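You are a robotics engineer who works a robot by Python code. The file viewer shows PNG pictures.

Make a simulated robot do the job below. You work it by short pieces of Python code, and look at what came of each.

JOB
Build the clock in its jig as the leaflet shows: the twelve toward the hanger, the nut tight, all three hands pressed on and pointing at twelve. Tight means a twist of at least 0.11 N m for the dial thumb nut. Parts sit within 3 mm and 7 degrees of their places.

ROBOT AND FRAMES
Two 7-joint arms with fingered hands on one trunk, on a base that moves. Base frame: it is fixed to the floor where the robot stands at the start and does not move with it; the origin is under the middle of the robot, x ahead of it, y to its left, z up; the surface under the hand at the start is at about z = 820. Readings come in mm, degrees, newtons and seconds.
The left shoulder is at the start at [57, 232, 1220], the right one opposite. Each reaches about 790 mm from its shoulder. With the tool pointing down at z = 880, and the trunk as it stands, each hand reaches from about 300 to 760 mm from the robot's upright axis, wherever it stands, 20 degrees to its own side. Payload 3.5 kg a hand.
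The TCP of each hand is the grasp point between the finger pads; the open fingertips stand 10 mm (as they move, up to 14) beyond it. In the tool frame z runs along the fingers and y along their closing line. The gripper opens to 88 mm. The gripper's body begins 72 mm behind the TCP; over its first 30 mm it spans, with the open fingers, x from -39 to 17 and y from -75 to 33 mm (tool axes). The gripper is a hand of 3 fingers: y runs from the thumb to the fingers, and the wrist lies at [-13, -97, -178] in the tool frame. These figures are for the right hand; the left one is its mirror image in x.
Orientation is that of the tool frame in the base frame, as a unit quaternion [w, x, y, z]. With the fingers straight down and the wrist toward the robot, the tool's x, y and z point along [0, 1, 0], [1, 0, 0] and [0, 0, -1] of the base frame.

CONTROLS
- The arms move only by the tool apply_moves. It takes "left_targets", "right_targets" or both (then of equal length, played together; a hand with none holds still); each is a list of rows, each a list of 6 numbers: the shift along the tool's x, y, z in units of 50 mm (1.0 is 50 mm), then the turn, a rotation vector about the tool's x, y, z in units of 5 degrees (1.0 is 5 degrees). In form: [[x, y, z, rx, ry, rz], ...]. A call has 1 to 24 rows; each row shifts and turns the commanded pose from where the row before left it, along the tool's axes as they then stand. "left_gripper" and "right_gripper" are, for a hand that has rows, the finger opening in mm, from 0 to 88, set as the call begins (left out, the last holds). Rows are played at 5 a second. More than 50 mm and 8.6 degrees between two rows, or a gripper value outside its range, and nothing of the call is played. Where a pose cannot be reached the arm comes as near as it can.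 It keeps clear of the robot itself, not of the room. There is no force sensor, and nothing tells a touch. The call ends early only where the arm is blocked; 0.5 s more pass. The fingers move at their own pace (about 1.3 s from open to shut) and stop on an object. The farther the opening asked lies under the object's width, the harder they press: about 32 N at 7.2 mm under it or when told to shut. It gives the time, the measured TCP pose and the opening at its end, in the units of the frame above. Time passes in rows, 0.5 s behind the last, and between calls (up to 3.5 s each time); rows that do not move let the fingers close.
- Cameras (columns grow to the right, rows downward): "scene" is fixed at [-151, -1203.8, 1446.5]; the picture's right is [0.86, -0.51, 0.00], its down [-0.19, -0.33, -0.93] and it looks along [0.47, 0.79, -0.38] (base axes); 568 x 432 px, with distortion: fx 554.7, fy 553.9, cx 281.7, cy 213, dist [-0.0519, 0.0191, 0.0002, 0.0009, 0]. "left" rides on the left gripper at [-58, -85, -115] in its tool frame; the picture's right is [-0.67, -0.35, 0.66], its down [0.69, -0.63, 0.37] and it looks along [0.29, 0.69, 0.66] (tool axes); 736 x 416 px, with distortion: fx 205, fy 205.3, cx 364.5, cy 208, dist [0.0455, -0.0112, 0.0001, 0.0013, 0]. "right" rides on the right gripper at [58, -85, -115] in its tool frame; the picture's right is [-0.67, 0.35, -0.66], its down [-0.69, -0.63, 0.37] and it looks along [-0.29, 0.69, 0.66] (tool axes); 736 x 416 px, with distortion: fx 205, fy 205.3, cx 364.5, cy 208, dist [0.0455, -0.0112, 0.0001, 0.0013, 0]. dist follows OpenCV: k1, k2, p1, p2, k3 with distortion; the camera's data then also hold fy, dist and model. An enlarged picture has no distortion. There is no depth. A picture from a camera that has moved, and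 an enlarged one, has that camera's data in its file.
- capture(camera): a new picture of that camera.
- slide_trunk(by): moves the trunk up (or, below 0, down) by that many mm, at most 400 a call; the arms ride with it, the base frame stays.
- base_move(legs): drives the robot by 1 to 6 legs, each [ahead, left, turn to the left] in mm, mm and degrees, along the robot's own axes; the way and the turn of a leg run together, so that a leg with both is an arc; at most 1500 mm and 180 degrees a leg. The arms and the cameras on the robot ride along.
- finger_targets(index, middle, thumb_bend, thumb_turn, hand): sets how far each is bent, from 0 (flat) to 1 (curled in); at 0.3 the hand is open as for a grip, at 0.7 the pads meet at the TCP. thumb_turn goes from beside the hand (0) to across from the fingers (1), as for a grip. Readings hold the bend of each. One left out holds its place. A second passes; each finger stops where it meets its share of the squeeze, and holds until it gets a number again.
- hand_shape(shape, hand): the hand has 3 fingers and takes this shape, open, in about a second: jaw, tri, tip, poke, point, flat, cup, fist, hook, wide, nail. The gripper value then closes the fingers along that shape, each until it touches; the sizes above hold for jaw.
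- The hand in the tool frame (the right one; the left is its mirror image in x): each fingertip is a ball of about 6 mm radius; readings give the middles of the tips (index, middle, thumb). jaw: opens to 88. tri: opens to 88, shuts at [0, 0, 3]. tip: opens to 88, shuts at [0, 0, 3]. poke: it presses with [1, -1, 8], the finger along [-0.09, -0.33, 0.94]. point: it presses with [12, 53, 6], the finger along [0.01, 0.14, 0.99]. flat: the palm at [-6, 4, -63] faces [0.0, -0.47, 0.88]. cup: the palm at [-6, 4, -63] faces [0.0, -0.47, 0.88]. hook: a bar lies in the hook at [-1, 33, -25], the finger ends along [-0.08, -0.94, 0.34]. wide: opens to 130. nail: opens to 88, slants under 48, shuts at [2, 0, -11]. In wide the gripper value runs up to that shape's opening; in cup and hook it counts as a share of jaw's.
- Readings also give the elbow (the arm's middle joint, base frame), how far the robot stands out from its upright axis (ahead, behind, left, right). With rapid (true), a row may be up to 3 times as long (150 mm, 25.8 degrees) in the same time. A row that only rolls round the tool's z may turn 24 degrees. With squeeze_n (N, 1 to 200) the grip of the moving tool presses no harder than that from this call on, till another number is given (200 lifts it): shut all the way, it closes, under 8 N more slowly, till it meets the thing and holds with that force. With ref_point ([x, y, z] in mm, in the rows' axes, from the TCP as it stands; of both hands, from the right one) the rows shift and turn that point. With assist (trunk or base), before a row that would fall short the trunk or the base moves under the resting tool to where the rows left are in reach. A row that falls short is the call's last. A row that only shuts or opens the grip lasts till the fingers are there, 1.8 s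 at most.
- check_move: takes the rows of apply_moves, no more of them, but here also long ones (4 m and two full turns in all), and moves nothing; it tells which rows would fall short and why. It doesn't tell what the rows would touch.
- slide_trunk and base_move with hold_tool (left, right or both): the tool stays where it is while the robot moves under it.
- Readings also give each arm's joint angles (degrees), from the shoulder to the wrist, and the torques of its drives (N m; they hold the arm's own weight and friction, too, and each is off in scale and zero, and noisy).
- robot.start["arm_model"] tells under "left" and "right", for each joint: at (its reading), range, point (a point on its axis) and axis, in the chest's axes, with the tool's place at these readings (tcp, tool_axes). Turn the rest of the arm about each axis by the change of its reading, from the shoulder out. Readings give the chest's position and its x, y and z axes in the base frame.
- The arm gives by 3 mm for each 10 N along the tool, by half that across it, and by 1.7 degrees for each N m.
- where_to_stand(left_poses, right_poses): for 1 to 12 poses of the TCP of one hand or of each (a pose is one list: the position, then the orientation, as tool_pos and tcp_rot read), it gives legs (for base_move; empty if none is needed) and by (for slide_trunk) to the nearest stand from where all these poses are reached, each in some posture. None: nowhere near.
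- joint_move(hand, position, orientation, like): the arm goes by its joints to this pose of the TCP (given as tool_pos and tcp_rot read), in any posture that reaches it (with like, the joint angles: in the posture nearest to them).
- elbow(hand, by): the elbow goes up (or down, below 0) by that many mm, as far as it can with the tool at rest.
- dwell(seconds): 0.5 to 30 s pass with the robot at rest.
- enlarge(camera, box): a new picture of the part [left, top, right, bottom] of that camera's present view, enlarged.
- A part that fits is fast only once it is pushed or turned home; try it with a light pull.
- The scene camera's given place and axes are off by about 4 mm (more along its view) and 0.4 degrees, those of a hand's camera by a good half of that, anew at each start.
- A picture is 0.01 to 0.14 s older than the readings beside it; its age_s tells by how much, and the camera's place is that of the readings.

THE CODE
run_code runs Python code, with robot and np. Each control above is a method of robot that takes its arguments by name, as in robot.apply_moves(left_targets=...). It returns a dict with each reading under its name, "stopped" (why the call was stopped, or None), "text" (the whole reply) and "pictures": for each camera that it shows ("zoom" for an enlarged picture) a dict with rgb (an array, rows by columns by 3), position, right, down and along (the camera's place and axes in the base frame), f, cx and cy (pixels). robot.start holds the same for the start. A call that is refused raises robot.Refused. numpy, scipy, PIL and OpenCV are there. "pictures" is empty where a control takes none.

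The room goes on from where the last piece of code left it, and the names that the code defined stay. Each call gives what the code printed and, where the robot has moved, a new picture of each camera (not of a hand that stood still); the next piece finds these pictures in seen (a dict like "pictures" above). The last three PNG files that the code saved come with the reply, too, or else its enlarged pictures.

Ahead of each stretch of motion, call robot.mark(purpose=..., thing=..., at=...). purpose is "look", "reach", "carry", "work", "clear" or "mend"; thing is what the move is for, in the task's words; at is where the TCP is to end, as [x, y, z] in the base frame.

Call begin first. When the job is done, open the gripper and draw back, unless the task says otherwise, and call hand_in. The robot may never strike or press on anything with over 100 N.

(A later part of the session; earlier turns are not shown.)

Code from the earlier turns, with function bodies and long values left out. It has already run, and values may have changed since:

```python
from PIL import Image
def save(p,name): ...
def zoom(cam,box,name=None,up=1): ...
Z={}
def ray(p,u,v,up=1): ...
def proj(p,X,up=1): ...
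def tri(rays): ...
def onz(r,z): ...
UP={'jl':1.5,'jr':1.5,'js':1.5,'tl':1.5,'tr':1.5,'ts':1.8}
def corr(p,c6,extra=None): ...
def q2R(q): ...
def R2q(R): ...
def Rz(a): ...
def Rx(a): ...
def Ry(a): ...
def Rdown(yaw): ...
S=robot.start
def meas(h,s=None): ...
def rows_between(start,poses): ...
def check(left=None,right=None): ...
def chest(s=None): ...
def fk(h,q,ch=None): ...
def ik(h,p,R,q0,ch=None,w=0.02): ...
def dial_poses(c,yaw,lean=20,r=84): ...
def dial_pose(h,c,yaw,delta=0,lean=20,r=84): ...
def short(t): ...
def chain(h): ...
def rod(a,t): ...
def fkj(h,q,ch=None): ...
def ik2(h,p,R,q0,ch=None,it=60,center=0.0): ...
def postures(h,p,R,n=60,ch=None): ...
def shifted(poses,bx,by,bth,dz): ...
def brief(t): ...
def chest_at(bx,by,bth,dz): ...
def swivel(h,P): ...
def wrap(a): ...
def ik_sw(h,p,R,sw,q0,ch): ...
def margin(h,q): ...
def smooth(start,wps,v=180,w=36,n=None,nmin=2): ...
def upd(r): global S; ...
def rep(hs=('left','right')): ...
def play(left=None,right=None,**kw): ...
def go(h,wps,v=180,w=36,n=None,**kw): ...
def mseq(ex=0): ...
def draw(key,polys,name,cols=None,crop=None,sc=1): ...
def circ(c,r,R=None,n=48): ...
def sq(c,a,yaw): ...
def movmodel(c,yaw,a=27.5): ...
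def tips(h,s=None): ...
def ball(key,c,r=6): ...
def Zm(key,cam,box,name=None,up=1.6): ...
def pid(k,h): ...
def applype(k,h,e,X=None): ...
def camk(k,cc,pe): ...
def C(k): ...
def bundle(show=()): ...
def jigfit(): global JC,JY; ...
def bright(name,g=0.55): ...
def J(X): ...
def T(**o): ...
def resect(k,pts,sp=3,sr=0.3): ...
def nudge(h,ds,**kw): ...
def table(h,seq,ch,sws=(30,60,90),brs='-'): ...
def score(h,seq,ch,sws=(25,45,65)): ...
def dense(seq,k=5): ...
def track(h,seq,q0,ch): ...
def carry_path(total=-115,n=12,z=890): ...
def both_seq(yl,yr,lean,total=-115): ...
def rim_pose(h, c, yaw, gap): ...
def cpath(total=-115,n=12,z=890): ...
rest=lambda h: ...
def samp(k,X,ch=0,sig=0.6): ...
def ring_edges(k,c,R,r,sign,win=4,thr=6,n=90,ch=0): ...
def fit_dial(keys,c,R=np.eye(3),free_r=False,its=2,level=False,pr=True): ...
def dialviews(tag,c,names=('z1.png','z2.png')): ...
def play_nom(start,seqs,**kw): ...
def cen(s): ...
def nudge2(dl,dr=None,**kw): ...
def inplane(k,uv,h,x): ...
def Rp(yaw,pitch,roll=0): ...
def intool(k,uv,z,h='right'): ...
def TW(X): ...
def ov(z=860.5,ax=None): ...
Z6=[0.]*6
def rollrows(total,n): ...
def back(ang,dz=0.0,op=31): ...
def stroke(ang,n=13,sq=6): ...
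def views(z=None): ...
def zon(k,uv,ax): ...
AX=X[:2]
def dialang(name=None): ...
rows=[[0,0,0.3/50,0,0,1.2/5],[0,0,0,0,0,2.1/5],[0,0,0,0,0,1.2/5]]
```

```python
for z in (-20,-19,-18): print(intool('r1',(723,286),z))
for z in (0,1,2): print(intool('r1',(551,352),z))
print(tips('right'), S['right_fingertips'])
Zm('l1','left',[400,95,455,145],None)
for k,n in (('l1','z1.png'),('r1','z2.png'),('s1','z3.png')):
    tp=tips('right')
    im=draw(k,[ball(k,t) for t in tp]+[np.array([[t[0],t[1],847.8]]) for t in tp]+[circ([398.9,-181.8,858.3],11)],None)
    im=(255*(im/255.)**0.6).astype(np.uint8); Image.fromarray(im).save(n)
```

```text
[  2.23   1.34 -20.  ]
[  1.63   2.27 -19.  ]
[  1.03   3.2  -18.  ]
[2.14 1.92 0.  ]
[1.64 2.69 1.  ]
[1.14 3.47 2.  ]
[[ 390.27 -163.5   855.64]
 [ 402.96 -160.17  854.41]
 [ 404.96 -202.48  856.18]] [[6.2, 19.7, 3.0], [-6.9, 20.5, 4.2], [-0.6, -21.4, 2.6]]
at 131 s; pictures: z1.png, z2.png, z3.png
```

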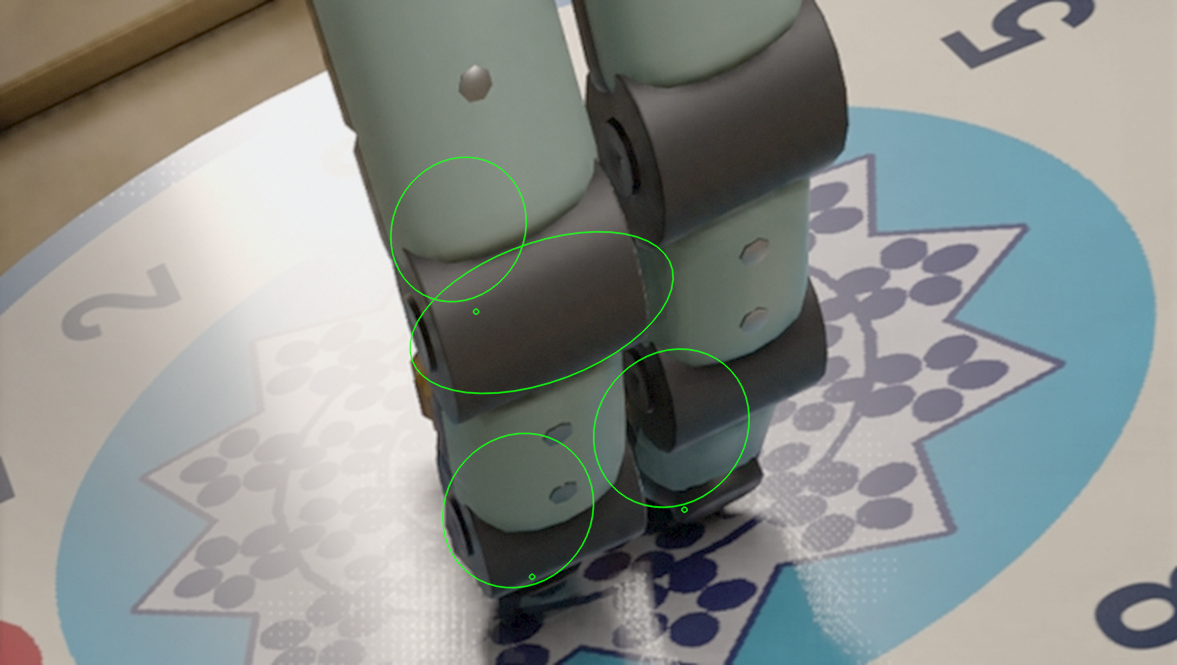

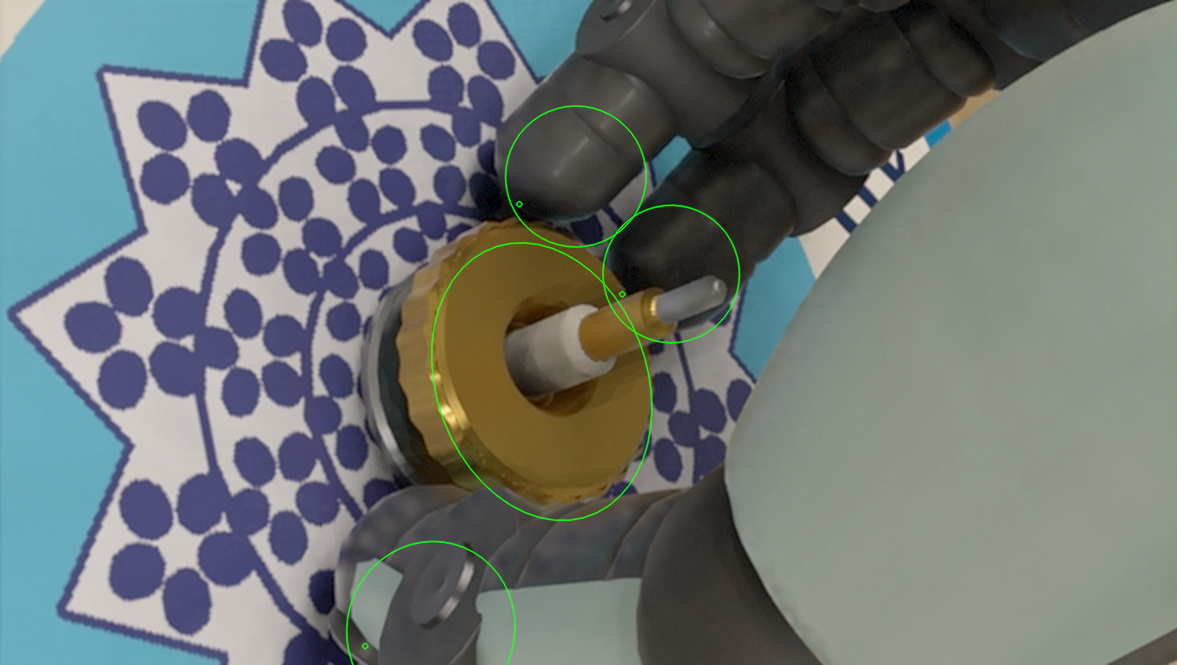

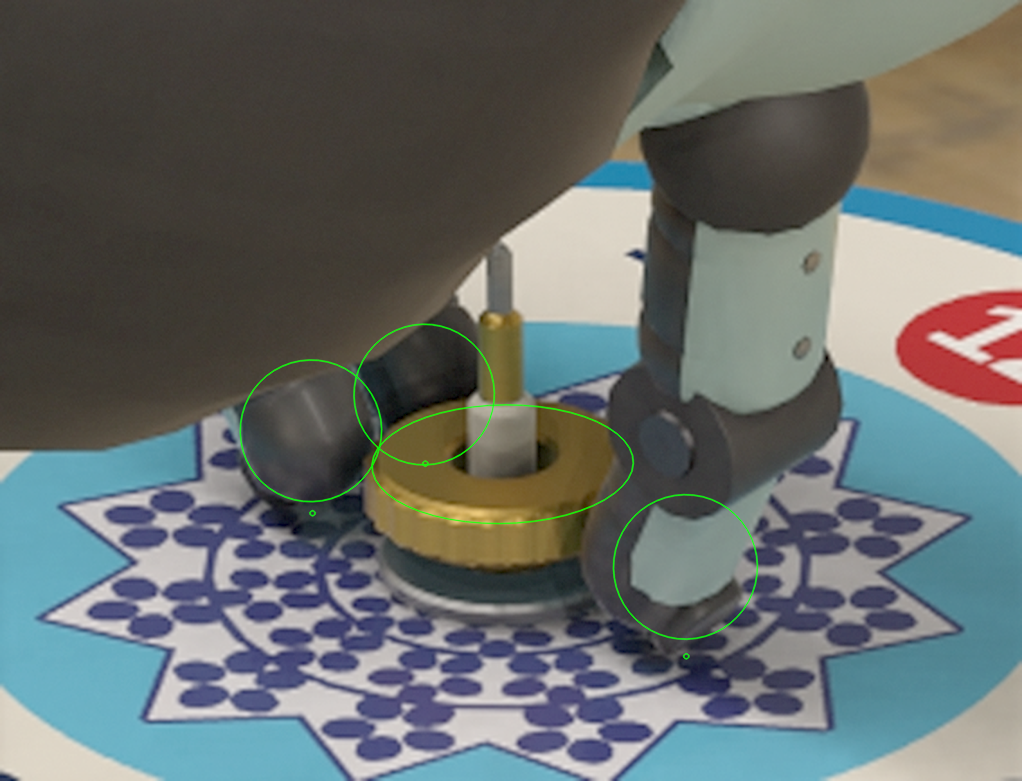

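```python
def stroke2(ang,sq=6,pre=(0,0,0),feed=0.8,n=11):
    rr=rollrows(ang-15,n-2)
    body=(ang-15)/(n-2)
    rows=[[pre[0]/50,pre[1]/50,pre[2]/50,0,0,0],[0,0,0.5*feed/50,0,0,1.5]]+[[0,0,0,0,0,body/5]]*(n-2)+[[0,0,0.5*feed/50,0,0,1.5]]
    if any(pre):
        upd(robot.apply_moves(right_targets=rows[:1]))
    r=upd(robot.apply_moves(right_targets=[Z6]+rows[1:],right_gripper=0,squeeze_n=sq))
    rep(['right']); print(S['right_joint torques'])
def back2(ang,up=0.8,op=31,n=9):
    body=(ang-15)/(n-2)
    rows=[Z6,[0,0,-(up+1)/50,0,0,-1.5]]+[[0,0,0,0,0,-body/5]]*(n-2)+[[0,0,1/50,0,0,-1.5]]
    r=upd(robot.apply_moves(right_targets=rows,right_gripper=op))
    print('back',meas('right')[0],S['right_gripper_width'],S['stopped'],S['t'])
stroke2(154,pre=(0.6,0.8,0.4))
views(); dialang()
```

```text
right [ 397.7 -181.2  857.9] yaw -53.0 z-axis [0.003, -0.003, -1.0] w 17.2 q [14.3, 6.2, -26.1, 116.8, 32.3, -150.6, 130.7] 
   tips [[6.4, 13.7, 3.0], [-6.4, 12.3, 4.1], [-0.6, -15.8, 2.4]] [0.63, 0.63, 0.61, 1.0]
t 135.2 stopped None chest [-3.7, -0.9, 1206.6]
[7.05, -1.15, 0.93, 3.3, 0.04, 0.1, 0.05]
['ld'] c [ 399.   -182.49  846.26] tilt [0. 0.] r [46.92 74.12] 12 at [(13.0, 10.9)] n 149 mad 0.09
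at 135 s; pictures: scene, right, z1.png, z2.png, z3.png
```

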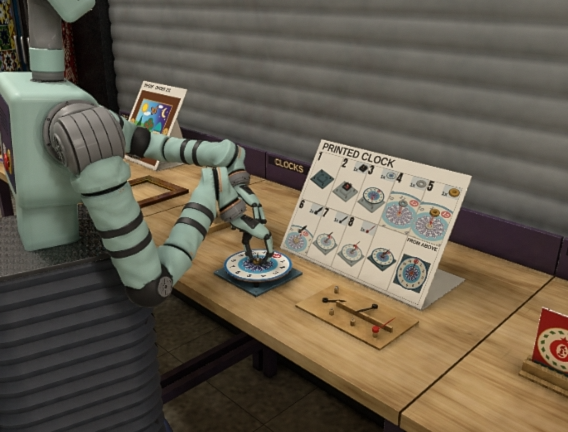

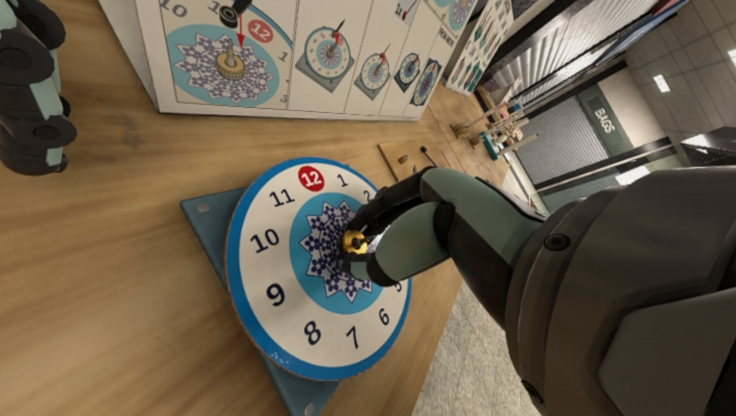

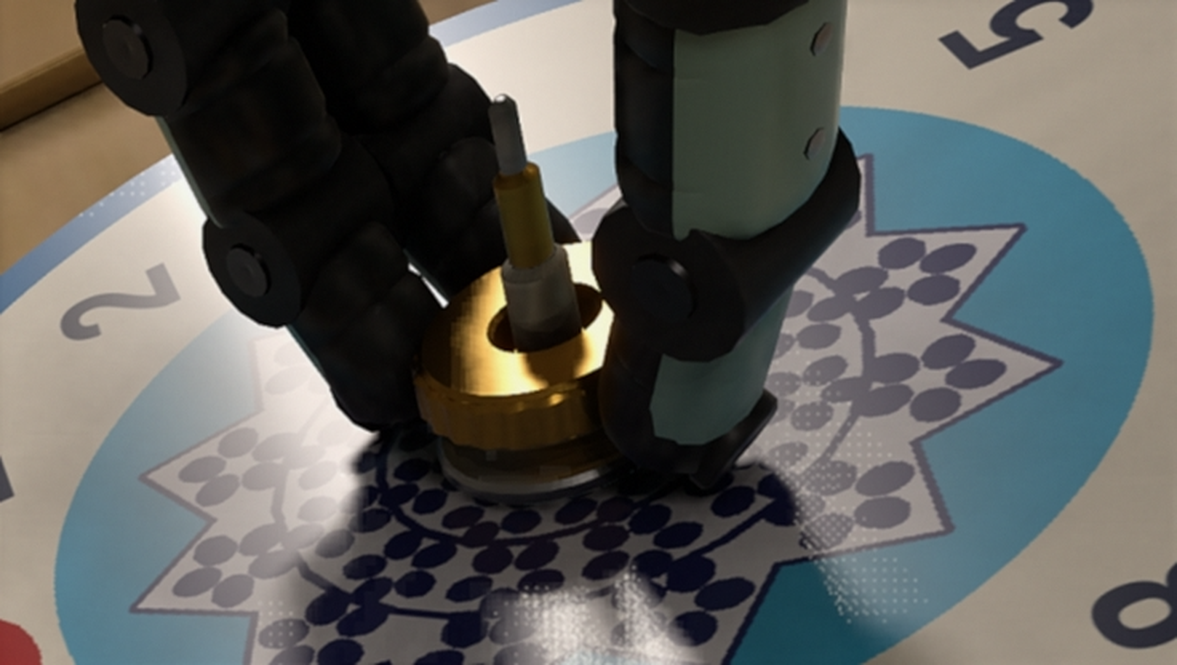

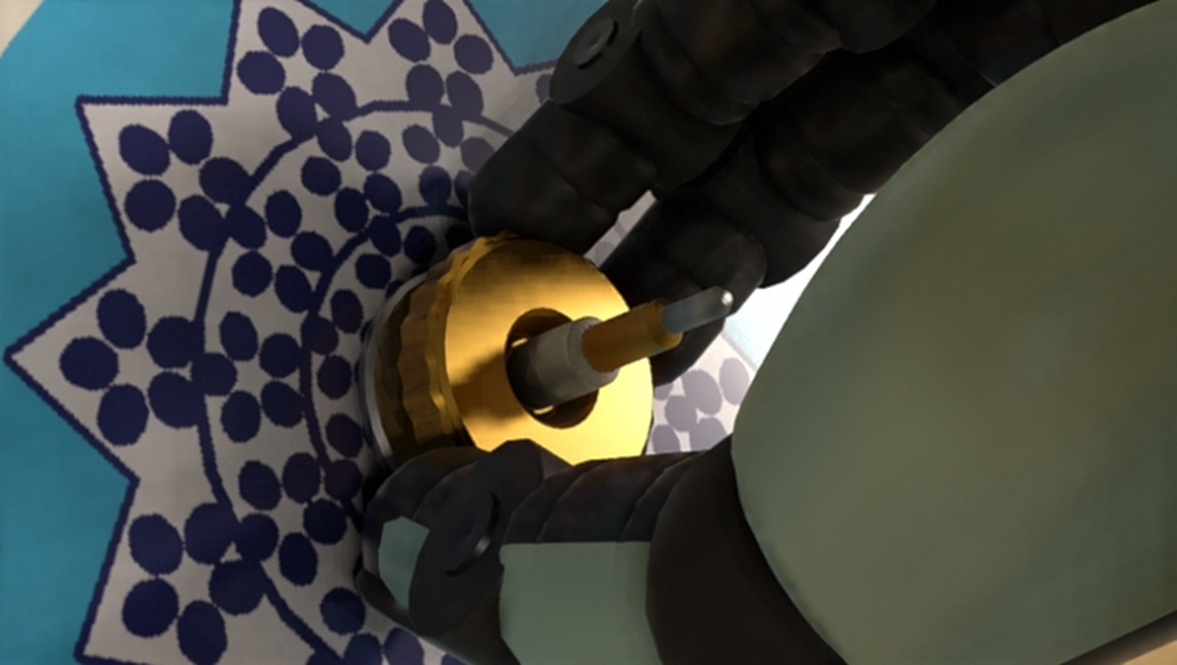

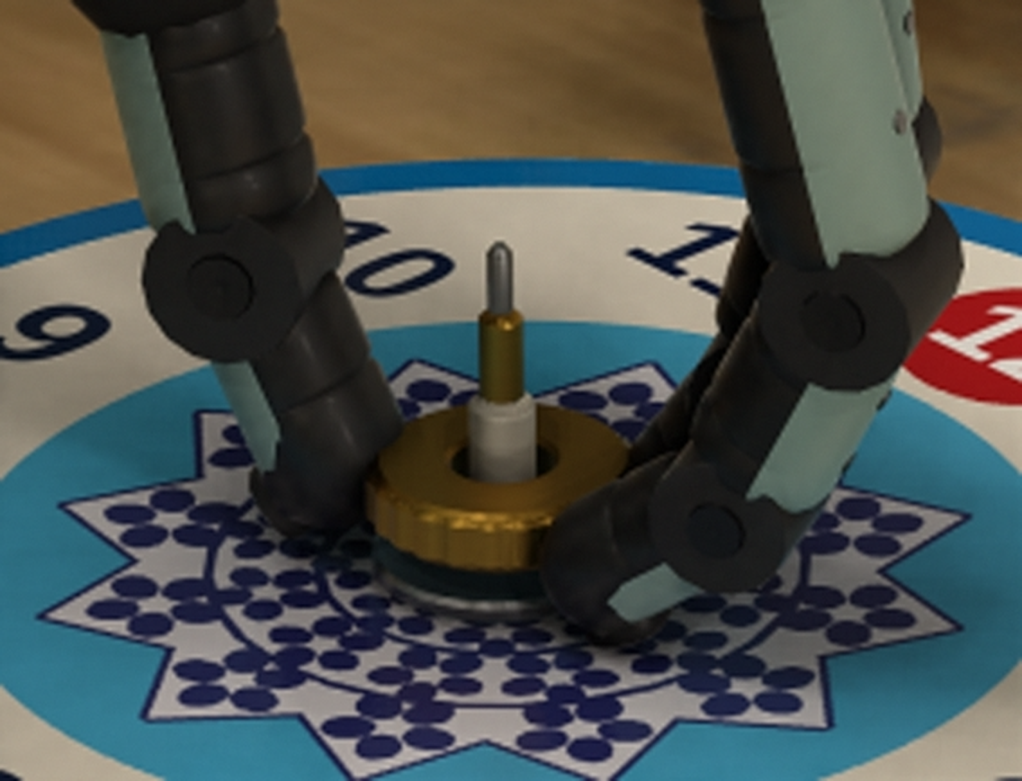

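```python
back2(172); stroke2(166,n=12)
Zm('s0','scene',[242,245,274,270],'z1.png',up=1.8); dialang()
back2(166); stroke2(166,n=12)
Zm('r1','right',[325,205,395,275],'z2.png')
Zm('s1','scene',[242,245,274,270],'z3.png',up=1.8); dialang()
```

```text
back [ 398.2 -181.2  858. ] 32.3 None 138.6
right [ 398.1 -180.9  857.6] yaw -46.9 z-axis [-0.003, -0.003, -1.0] w 16.8 q [16.5, 14.0, -30.2, 119.1, 42.3, -151.3, 134.3] 
   tips [[7.6, 12.9, 2.1], [-7.5, 14.4, 3.3], [-0.8, -16.4, 2.1]] [0.64, 0.63, 0.62, 1.0]
t 142.2 stopped None chest [-1.5, 0.2, 1204.3]
[6.43, 1.26, 2.04, 3.29, 0.05, 0.25, 0.05]
['ld'] c [ 398.59 -181.54  847.31] tilt [0. 0.] r [46.92 74.12] 12 at [(15.03, 11.0)] n 149 mad 0.10
back [ 398.9 -181.2  860.1] 32.0 None 145.5
right [ 399.5 -181.6  858.9] yaw -46.9 z-axis [-0.002, 0.006, -1.0] w 15.9 q [18.3, 17.3, -32.4, 119.1, 48.6, -153.9, 140.8] 
   tips [[7.8, 12.5, 2.8], [-7.6, 13.1, 4.1], [-1.4, -15.8, 2.3]] [0.63, 0.64, 0.61, 1.0]
t 149.3 stopped None chest [-2.5, 0.6, 1205.3]
[7.39, 0.44, 1.84, 3.51, 0.01, 0.19, 0.15]
['ld'] c [ 398.59 -180.51  848.24] tilt [0. 0.] r [46.92 74.12] 12 at [(16.03, 11.0)] n 151 mad 0.20
at 149 s; pictures: scene, right, z1.png, z2.png, z3.png
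```

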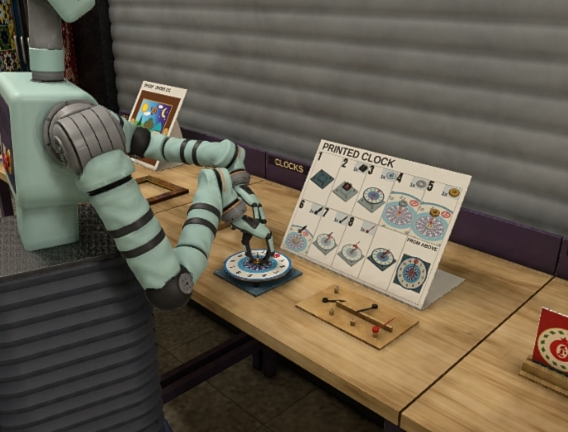

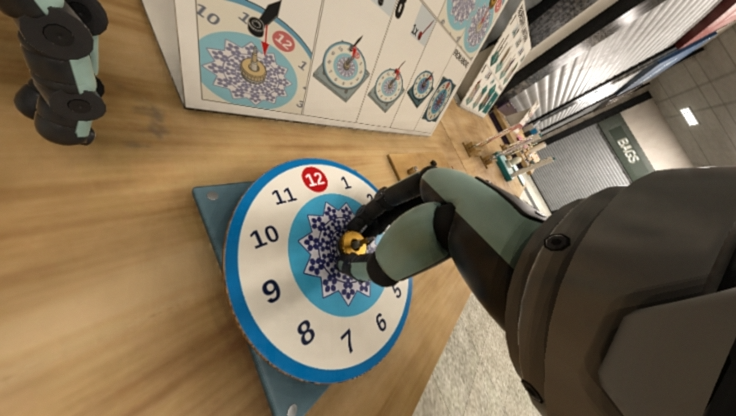

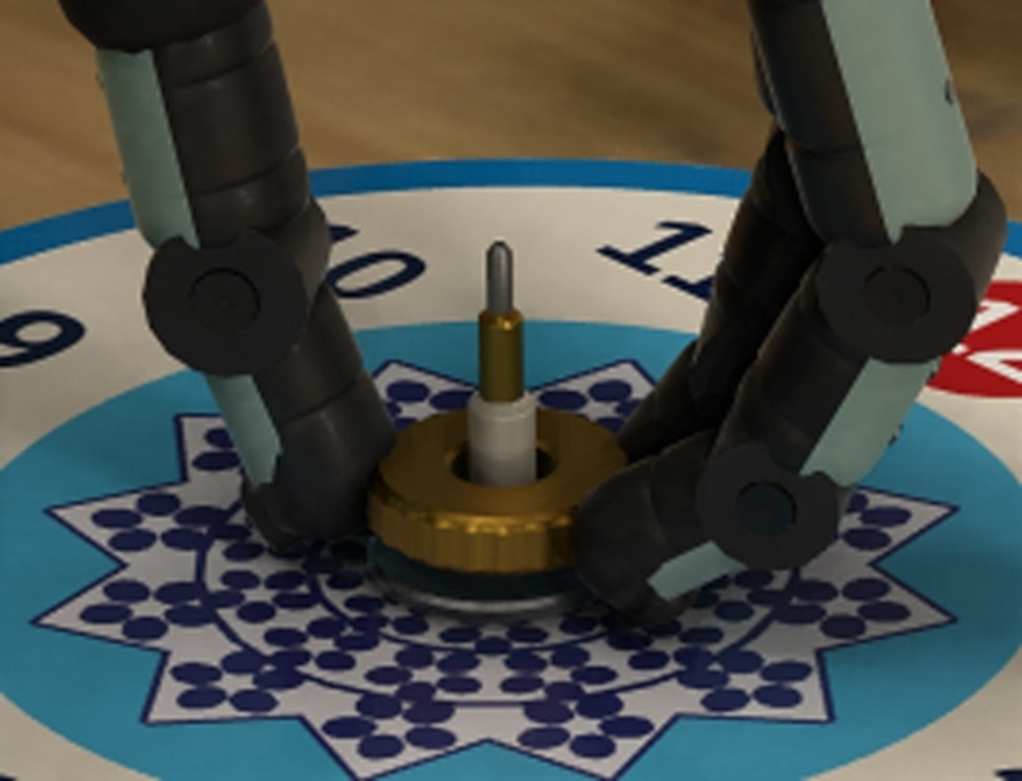

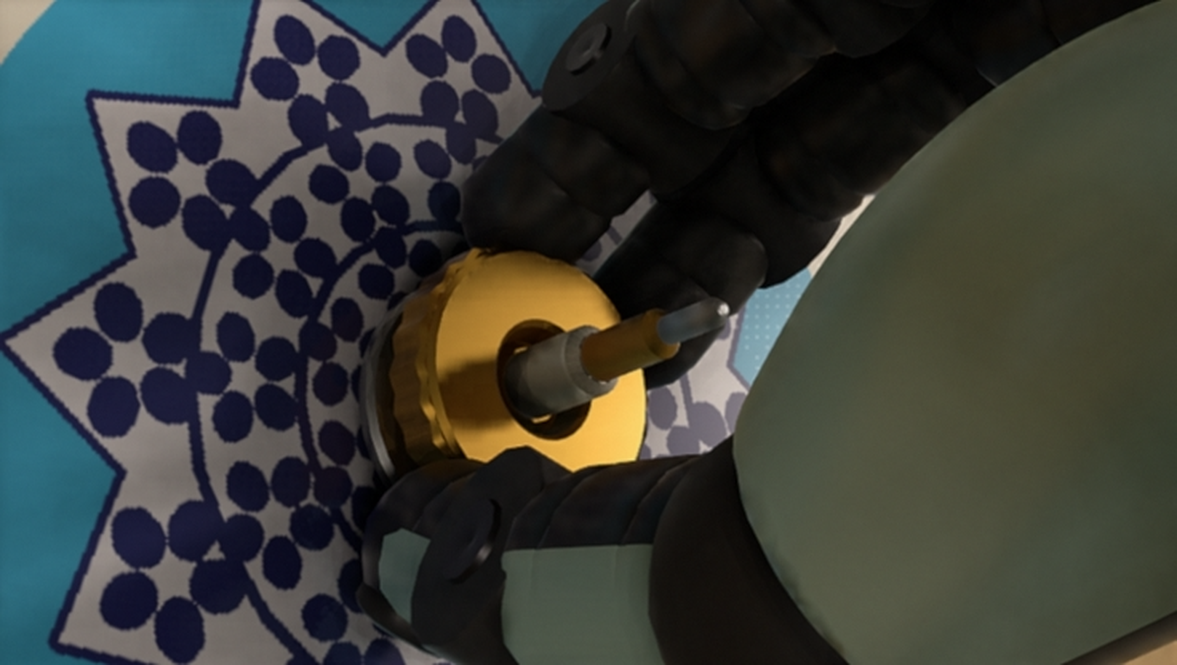

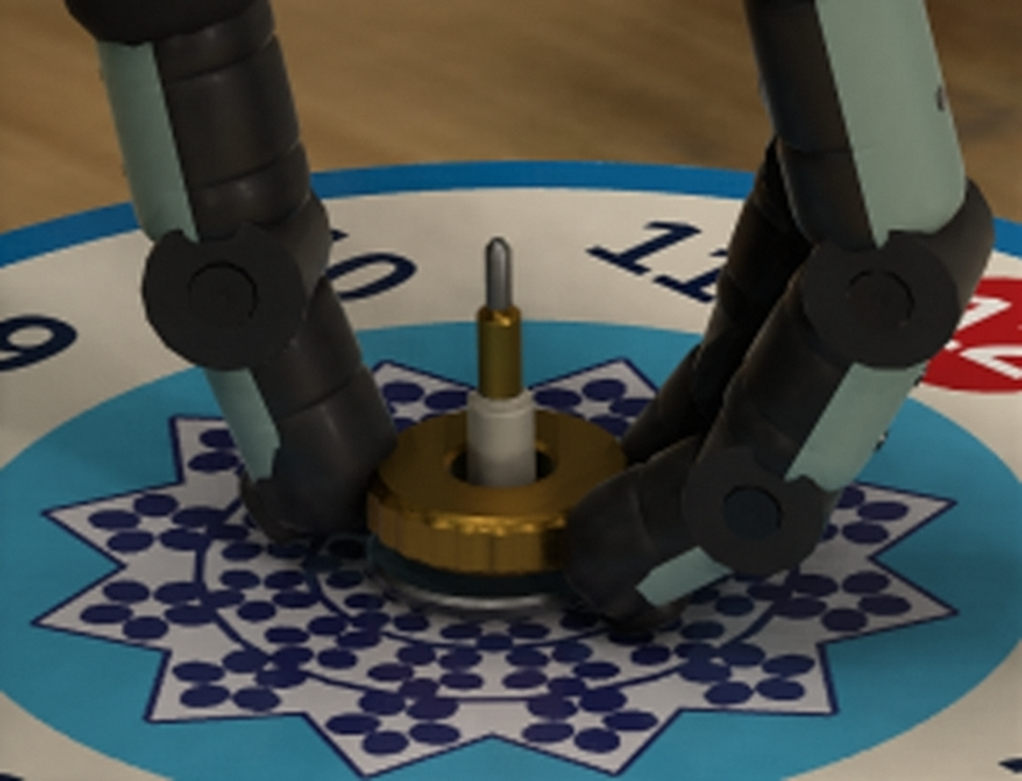

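```python
def dial2():
    Zm('ld','left',[385,75,485,175],None); Zm('rd','right',[200,140,440,390],None)
    a=fit_dial(['ld'],[*AX,847.8],pr=False)[3]; c,R,_,b=fit_dial(['rd'],[*AX,847.8],its=3,pr=False)
    p,Rt=meas('right')
    print('dial',a,b,'centre in tool',Rt.T@(c-p),'tilt',np.degrees(R[:2,2]))
dial2()
r=upd(robot.apply_moves(right_targets=[Z6,[0,0,-3/50,0,0,0]],right_gripper=31)); dial2()
r=upd(robot.apply_moves(right_targets=[[0,0,0,0,0,-2]]+[[0,0,0,0,0,-146/7/5]]*7+[[0,0,1.2/50,0,0,-1.6],[0,0,1/50,0,0,-0.4]])); dial2()
rep(['right'])
Zm('s1','scene',[242,245,274,270],'z3.png',up=1.8); Zm('r1','right',[325,205,395,275],'z2.png')
```

```text
dial [(15.68, 11.0)] [(15.69, 11.1)] centre in tool [-0.06 -1.6  11.97] tilt [-0.05  0.37]
dial [(15.68, 11.0)] [(15.74, 11.1)] centre in tool [-1.13 -1.42 14.19] tilt [-0.03 -0.  ]
dial [(15.61, 11.0)] [(15.44, 11.4)] centre in tool [-1.36  1.77 11.26] tilt [-0.05 -0.01]
right [ 397.6 -182.2  859. ] yaw 119.2 z-axis [-0.004, -0.001, -1.0] w 31.3 q [52.4, 57.2, -62.5, 95.4, 131.6, -81.9, -59.3] 
   tips [[6.3, 22.2, 2.1], [-7.2, 22.8, 3.1], [0.6, -22.4, 3.0]] [0.56, 0.56, 0.56, 1.0]
t 153.8 stopped None chest [-1.7, -0.1, 1204.3]
at 154 s; pictures: scene, right, z3.png, z2.png
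```

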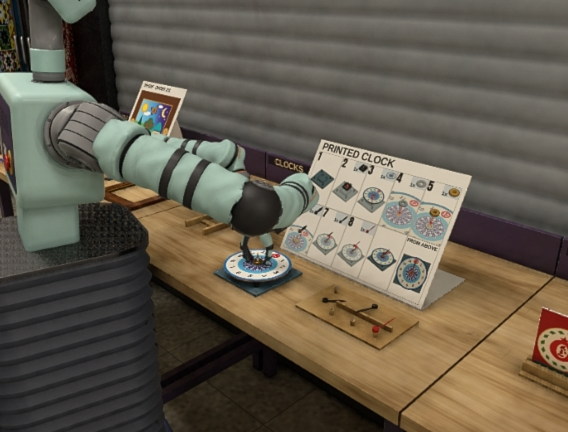

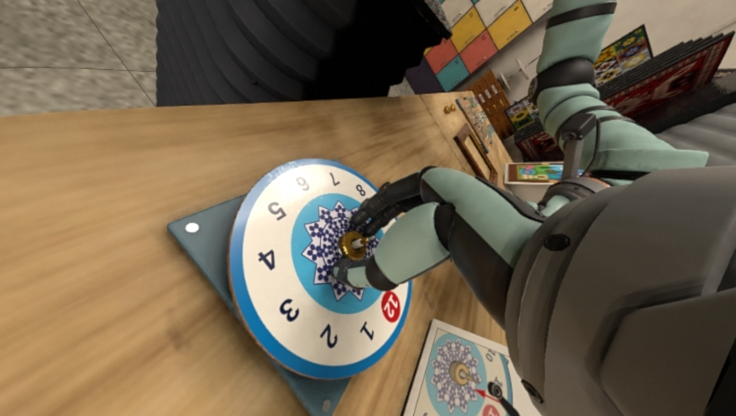

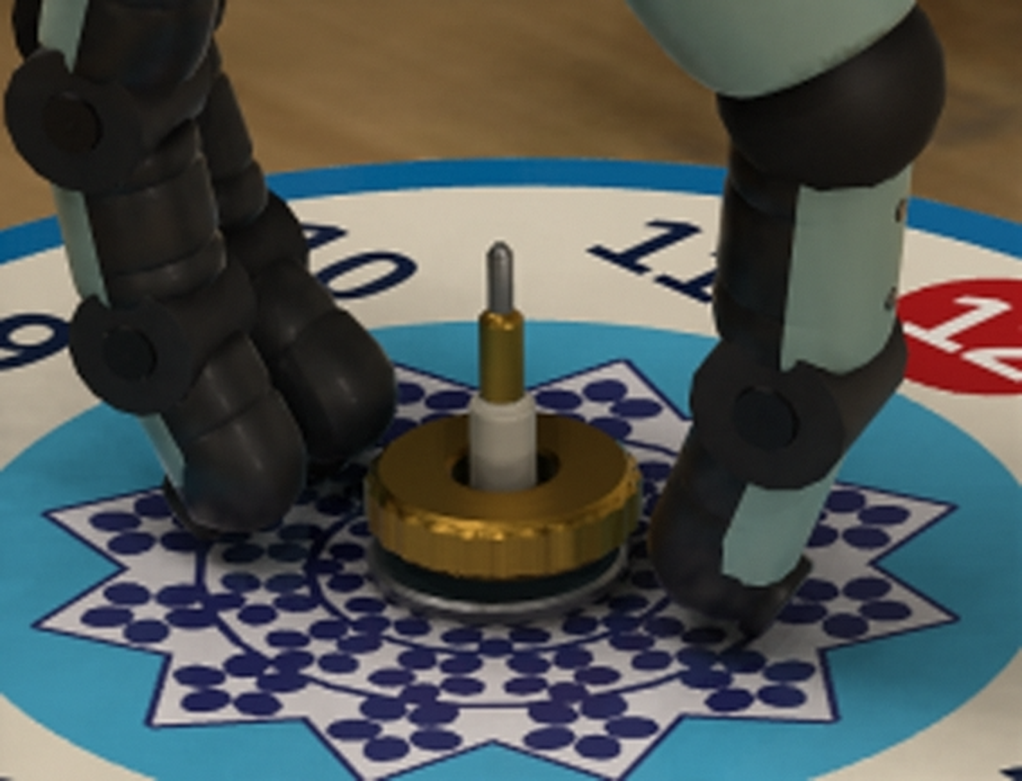

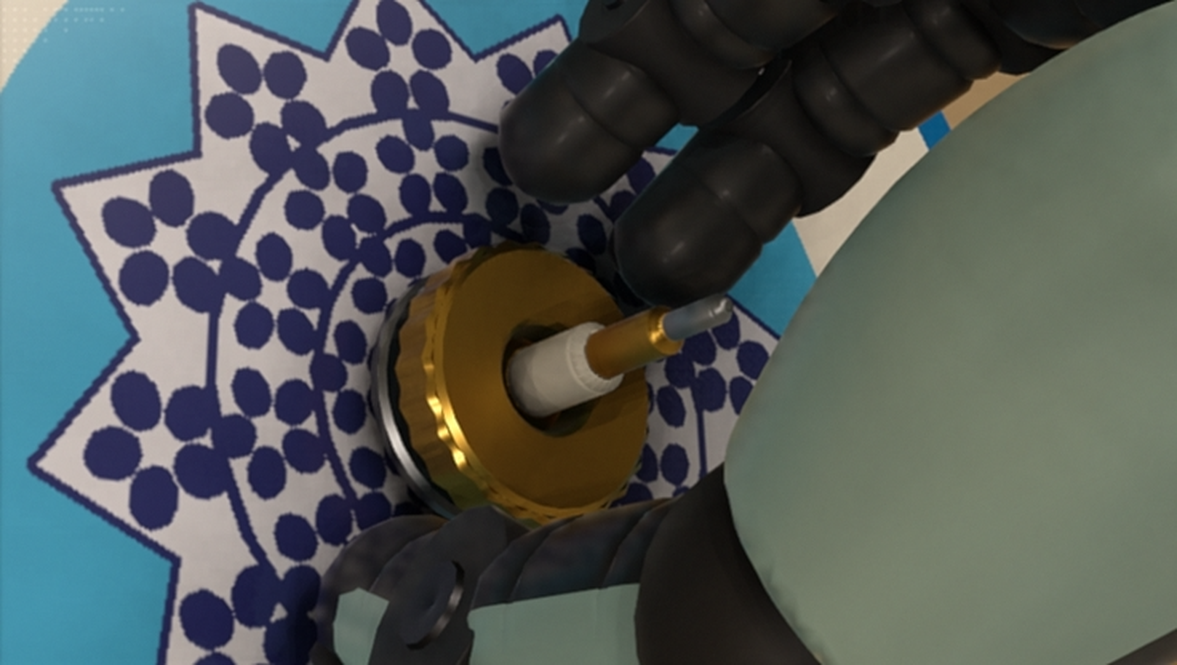

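```python
stroke2(159,n=12)
dial2()
views()
```

```text
right [ 398.2 -181.5  858.9] yaw -39.8 z-axis [-0.002, 0.004, -1.0] w 16.3 q [21.2, 25.8, -37.6, 121.8, 53.7, -148.5, 140.2] 
   tips [[7.8, 13.2, 3.8], [-6.5, 14.1, 3.1], [1.2, -14.9, 1.4]] [0.63, 0.63, 0.62, 1.0]
t 157.3 stopped None chest [-2.8, -0.0, 1203.9]
[7.05, 2.19, 2.87, 2.37, -0.08, -0.17, 0.02]
dial [(15.0, 11.0)] [(15.25, 11.0)] centre in tool [ 0.21  0.22 12.14] tilt [-0.08 -0.12]
at 157 s; pictures: scene, right, z1.png, z2.png, z3.png
```

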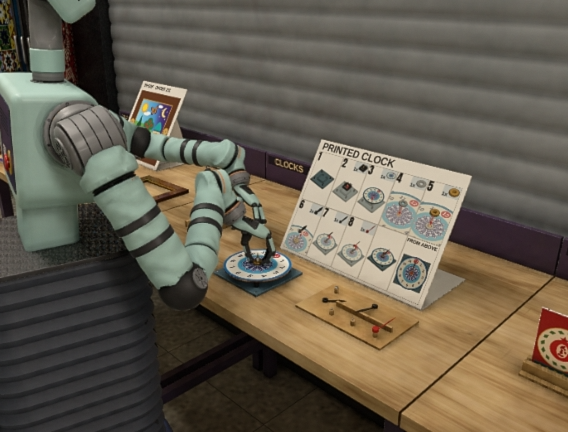

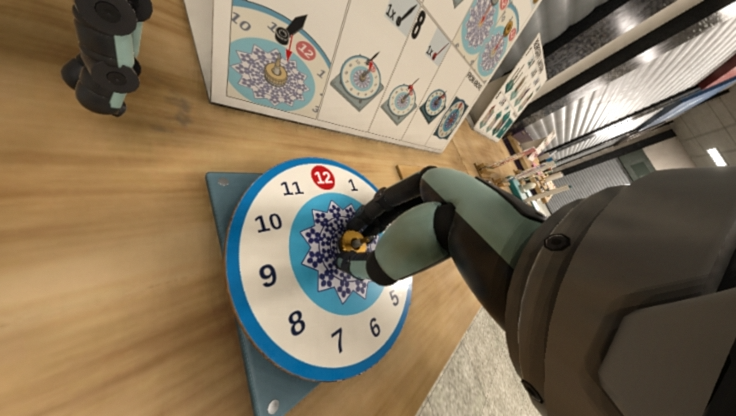

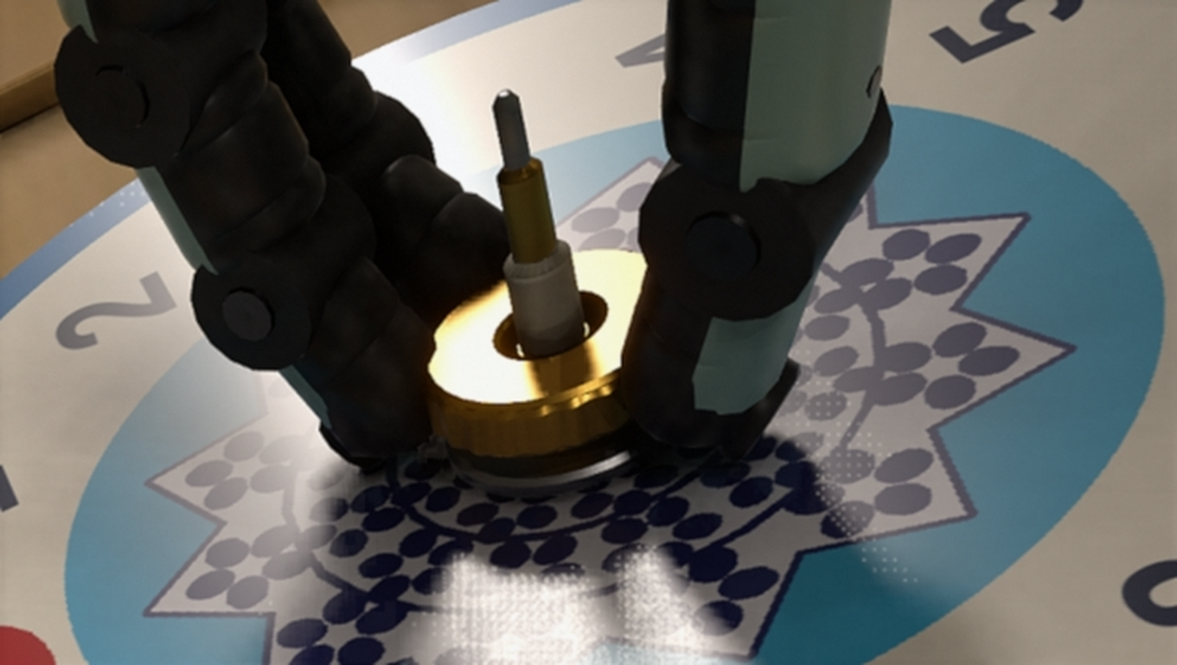

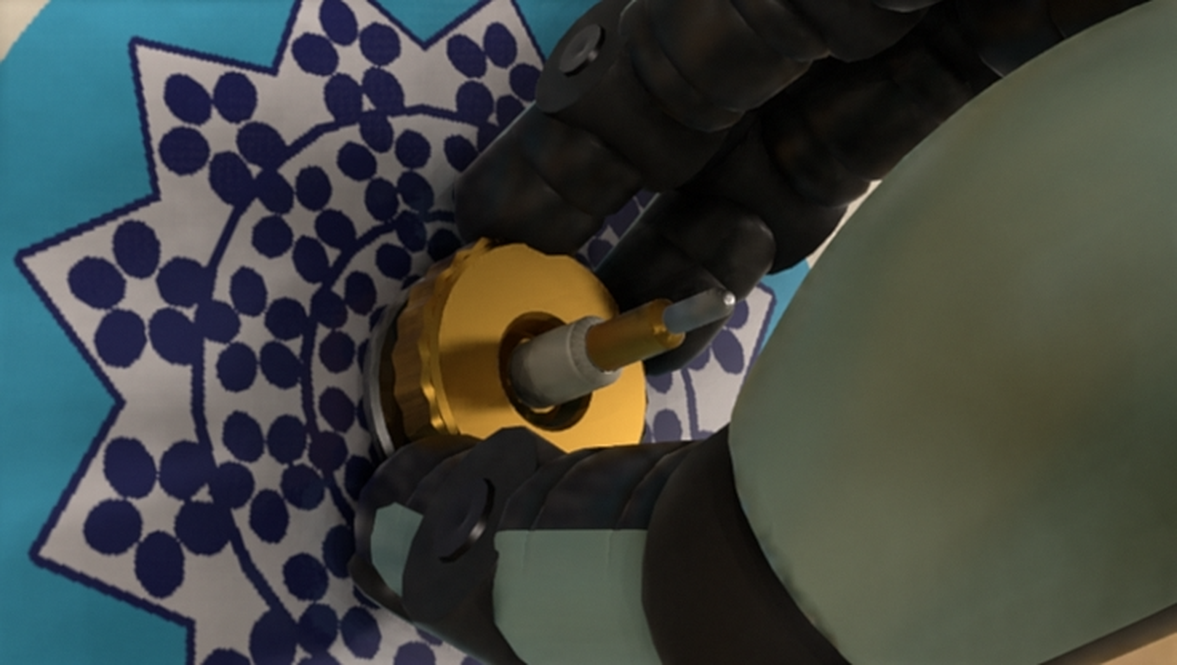

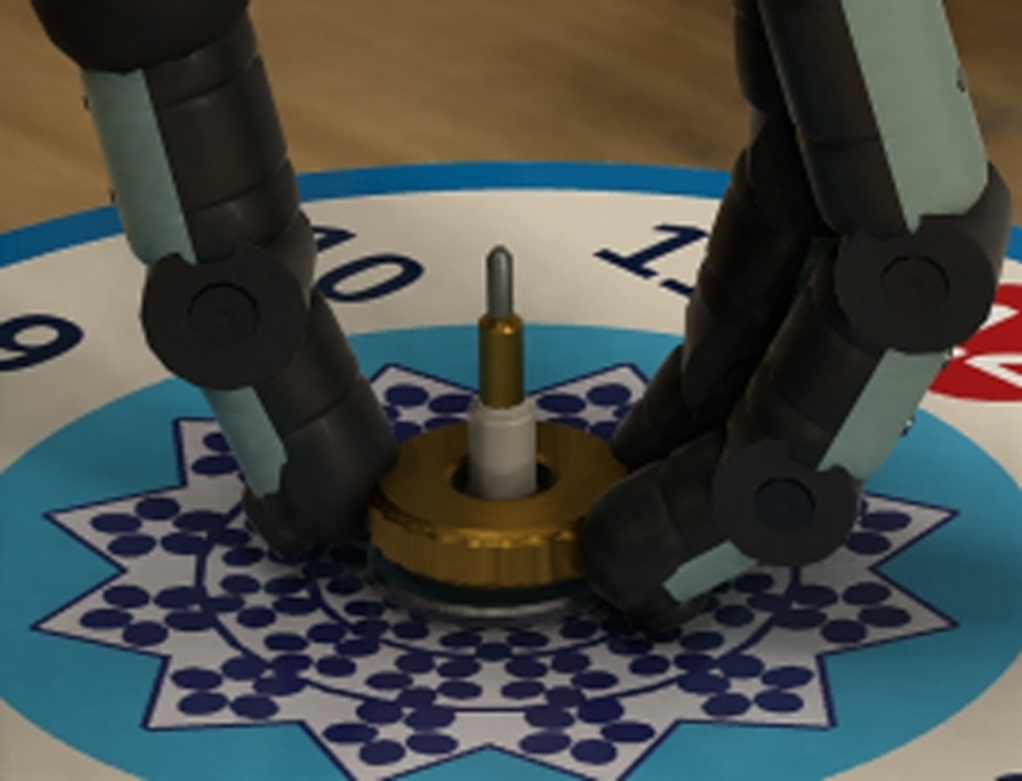

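```python
def back3(ang,op=31,up=0.8):
    b=(ang-20)/7
    rows=[Z6,[0,0,-(2.2+up)/50,0,0,0],[0,0,0,0,0,-2]]+[[0,0,0,0,0,-b/5]]*7+[[0,0,1.2/50,0,0,-1.6],[0,0,1/50,0,0,-0.4]]
    r=upd(robot.apply_moves(right_targets=rows,right_gripper=op)); print('back',meas('right')[0],S['right_joint angles'],S['stopped'])
back3(155); Zm('r0','right',[325,205,395,275],'z1.png')
stroke2(155,n=12)
dial2()
Zm('r1','right',[325,205,395,275],'z2.png')
Zm('s1','scene',[242,245,274,270],'z3.png',up=1.8)
```

```text
back [ 399.7 -183.2  858.3] [54.0, 59.1, -66.0, 96.7, 131.0, -75.8, -58.9] None
right [ 398.5 -182.5  858.7] yaw -39.6 z-axis [-0.005, -0.003, -1.0] w 17.6 q [24.3, 29.5, -41.2, 121.7, 59.4, -149.6, 146.3] 
   tips [[6.7, 13.0, 3.2], [-6.7, 14.1, 3.0], [0.6, -16.3, 1.4]] [0.64, 0.65, 0.6, 1.0]
t 164.7 stopped None chest [-3.1, -0.9, 1204.7]
[8.29, 2.31, 3.54, 2.86, -0.2, -0.13, 0.06]
dial [(14.5, 11.0)] [(14.62, 11.0)] centre in tool [ 0.86  0.09 11.33] tilt [ 0.01 -0.08]
at 165 s; pictures: scene, z1.png, z2.png, z3.png
```

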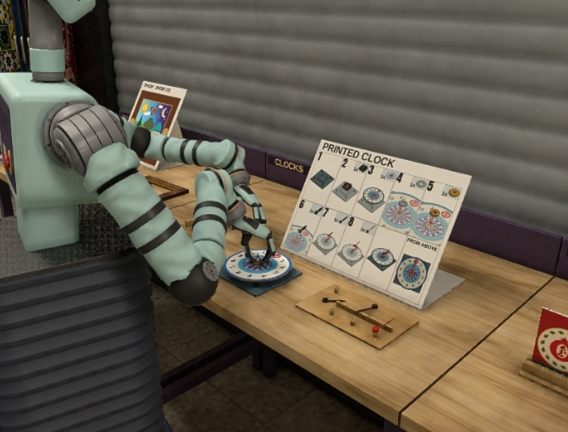

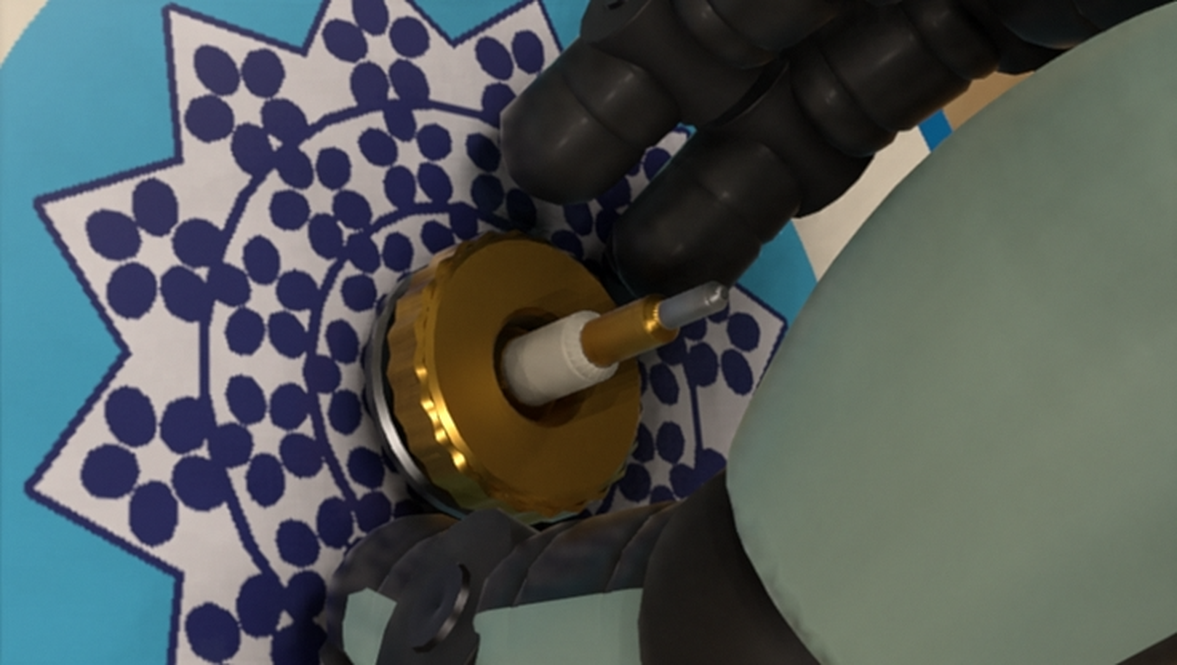

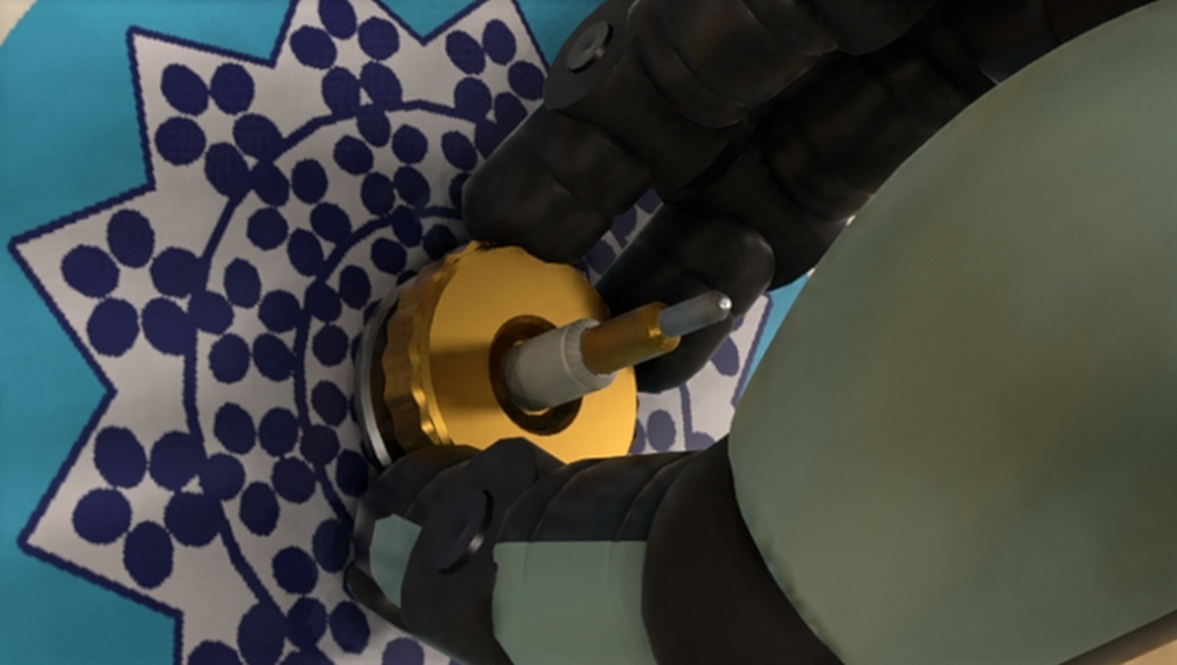

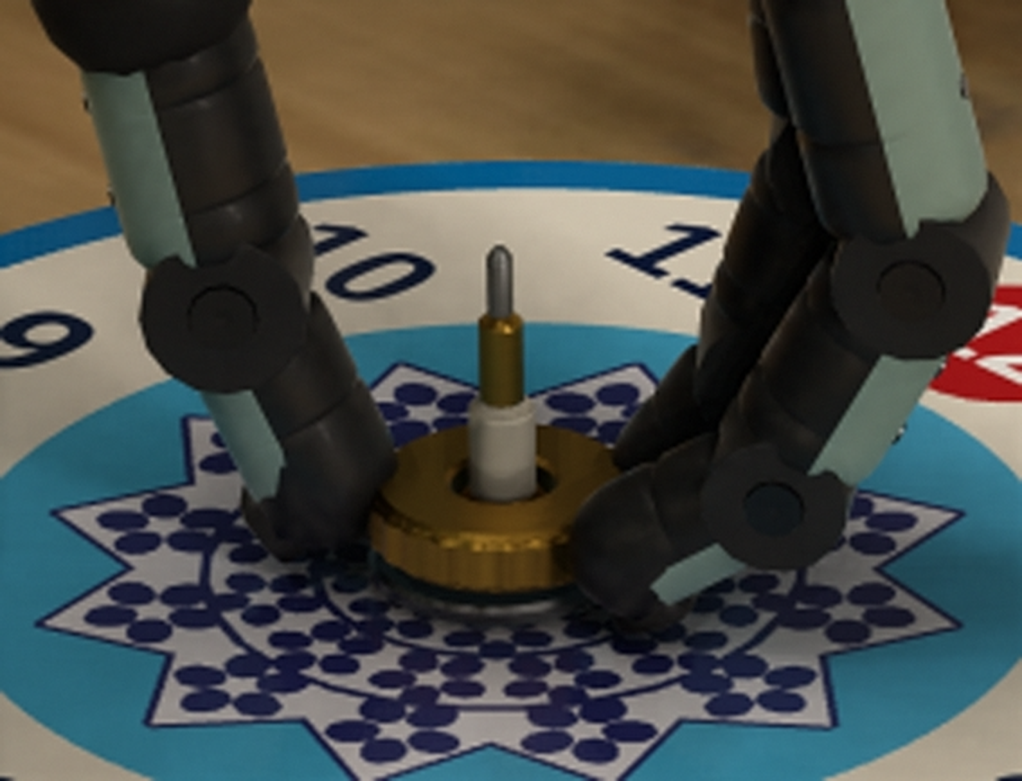

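```python
from scipy import ndimage as ndi
def nutgap(k):
    im=Z[k]['rgb'].astype(float); up=UP[k]
    g=im[...,0]
    # pin top & brass top: darkness along the shaft's column
    x0=int(500/up); 
    prof=im[:,x0-3:x0+4].mean(1)
    b=prof[:,0]-prof[:,2]   # brass is red minus blue
    def edge(p,a,b_,sg):
        d=sg*np.gradient(ndi.gaussian_filter1d(p,0.8)); i=a+np.argmax(d[a:b_]); w=d[i-2:i+3].clip(0); return (np.arange(i-2,i+3)@w)/w.sum()
    top=edge(prof[:,1],int(225/up),int(262/up),-1)
    p2=im[:,x0-25:x0+25].mean(1); bot=edge(p2[:,0]-p2[:,2],int(560/up),int(615/up),-1)
    return round(top*up,1),round(bot*up,1),round((bot-top)*up/10.6,2)
print(nutgap('s1'))
back3(150); Zm('r0','right',[325,205,395,275],'z1.png'); Zm('s0','scene',[242,245,274,270],None,up=1.8); print(nutgap('s0'))
stroke2(150,n=13)
dial2()
Zm('r1','right',[325,205,395,275],'z2.png')
Zm('s1','scene',[242,245,274,270],'z3.png',up=1.8); print(nutgap('s1'))
```

```text
(np.float64(244.5), np.float64(590.2), np.float64(32.61))
back [ 397.9 -181.9  858.2] [56.3, 61.6, -70.7, 98.8, 130.2, -67.9, -58.3] None
(np.float64(244.8), np.float64(590.1), np.float64(32.58))
right [ 398.  -181.7  858.5] yaw -39.4 z-axis [-0.004, -0.002, -1.0] w 17.0 q [28.2, 33.9, -45.9, 122.2, 64.4, -149.1, 152.4] 
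   tips [[6.7, 13.5, 2.9], [-6.6, 14.3, 2.3], [-0.7, -16.4, 2.1]] [0.64, 0.64, 0.63, 1.0]
t 172.3 stopped None chest [-1.8, -0.2, 1205.0]
[8.34, 3.42, 3.98, 2.41, -0.34, -0.22, 0.13]
dial [(14.15, 11.0)] [(14.28, 11.0)] centre in tool [ 0.51  1.66 11.58] tilt [-0.12 -0.04]
(np.float64(245.1), np.float64(592.1), np.float64(32.73))
at 172 s; pictures: scene, z1.png, z2.png, z3.png
```

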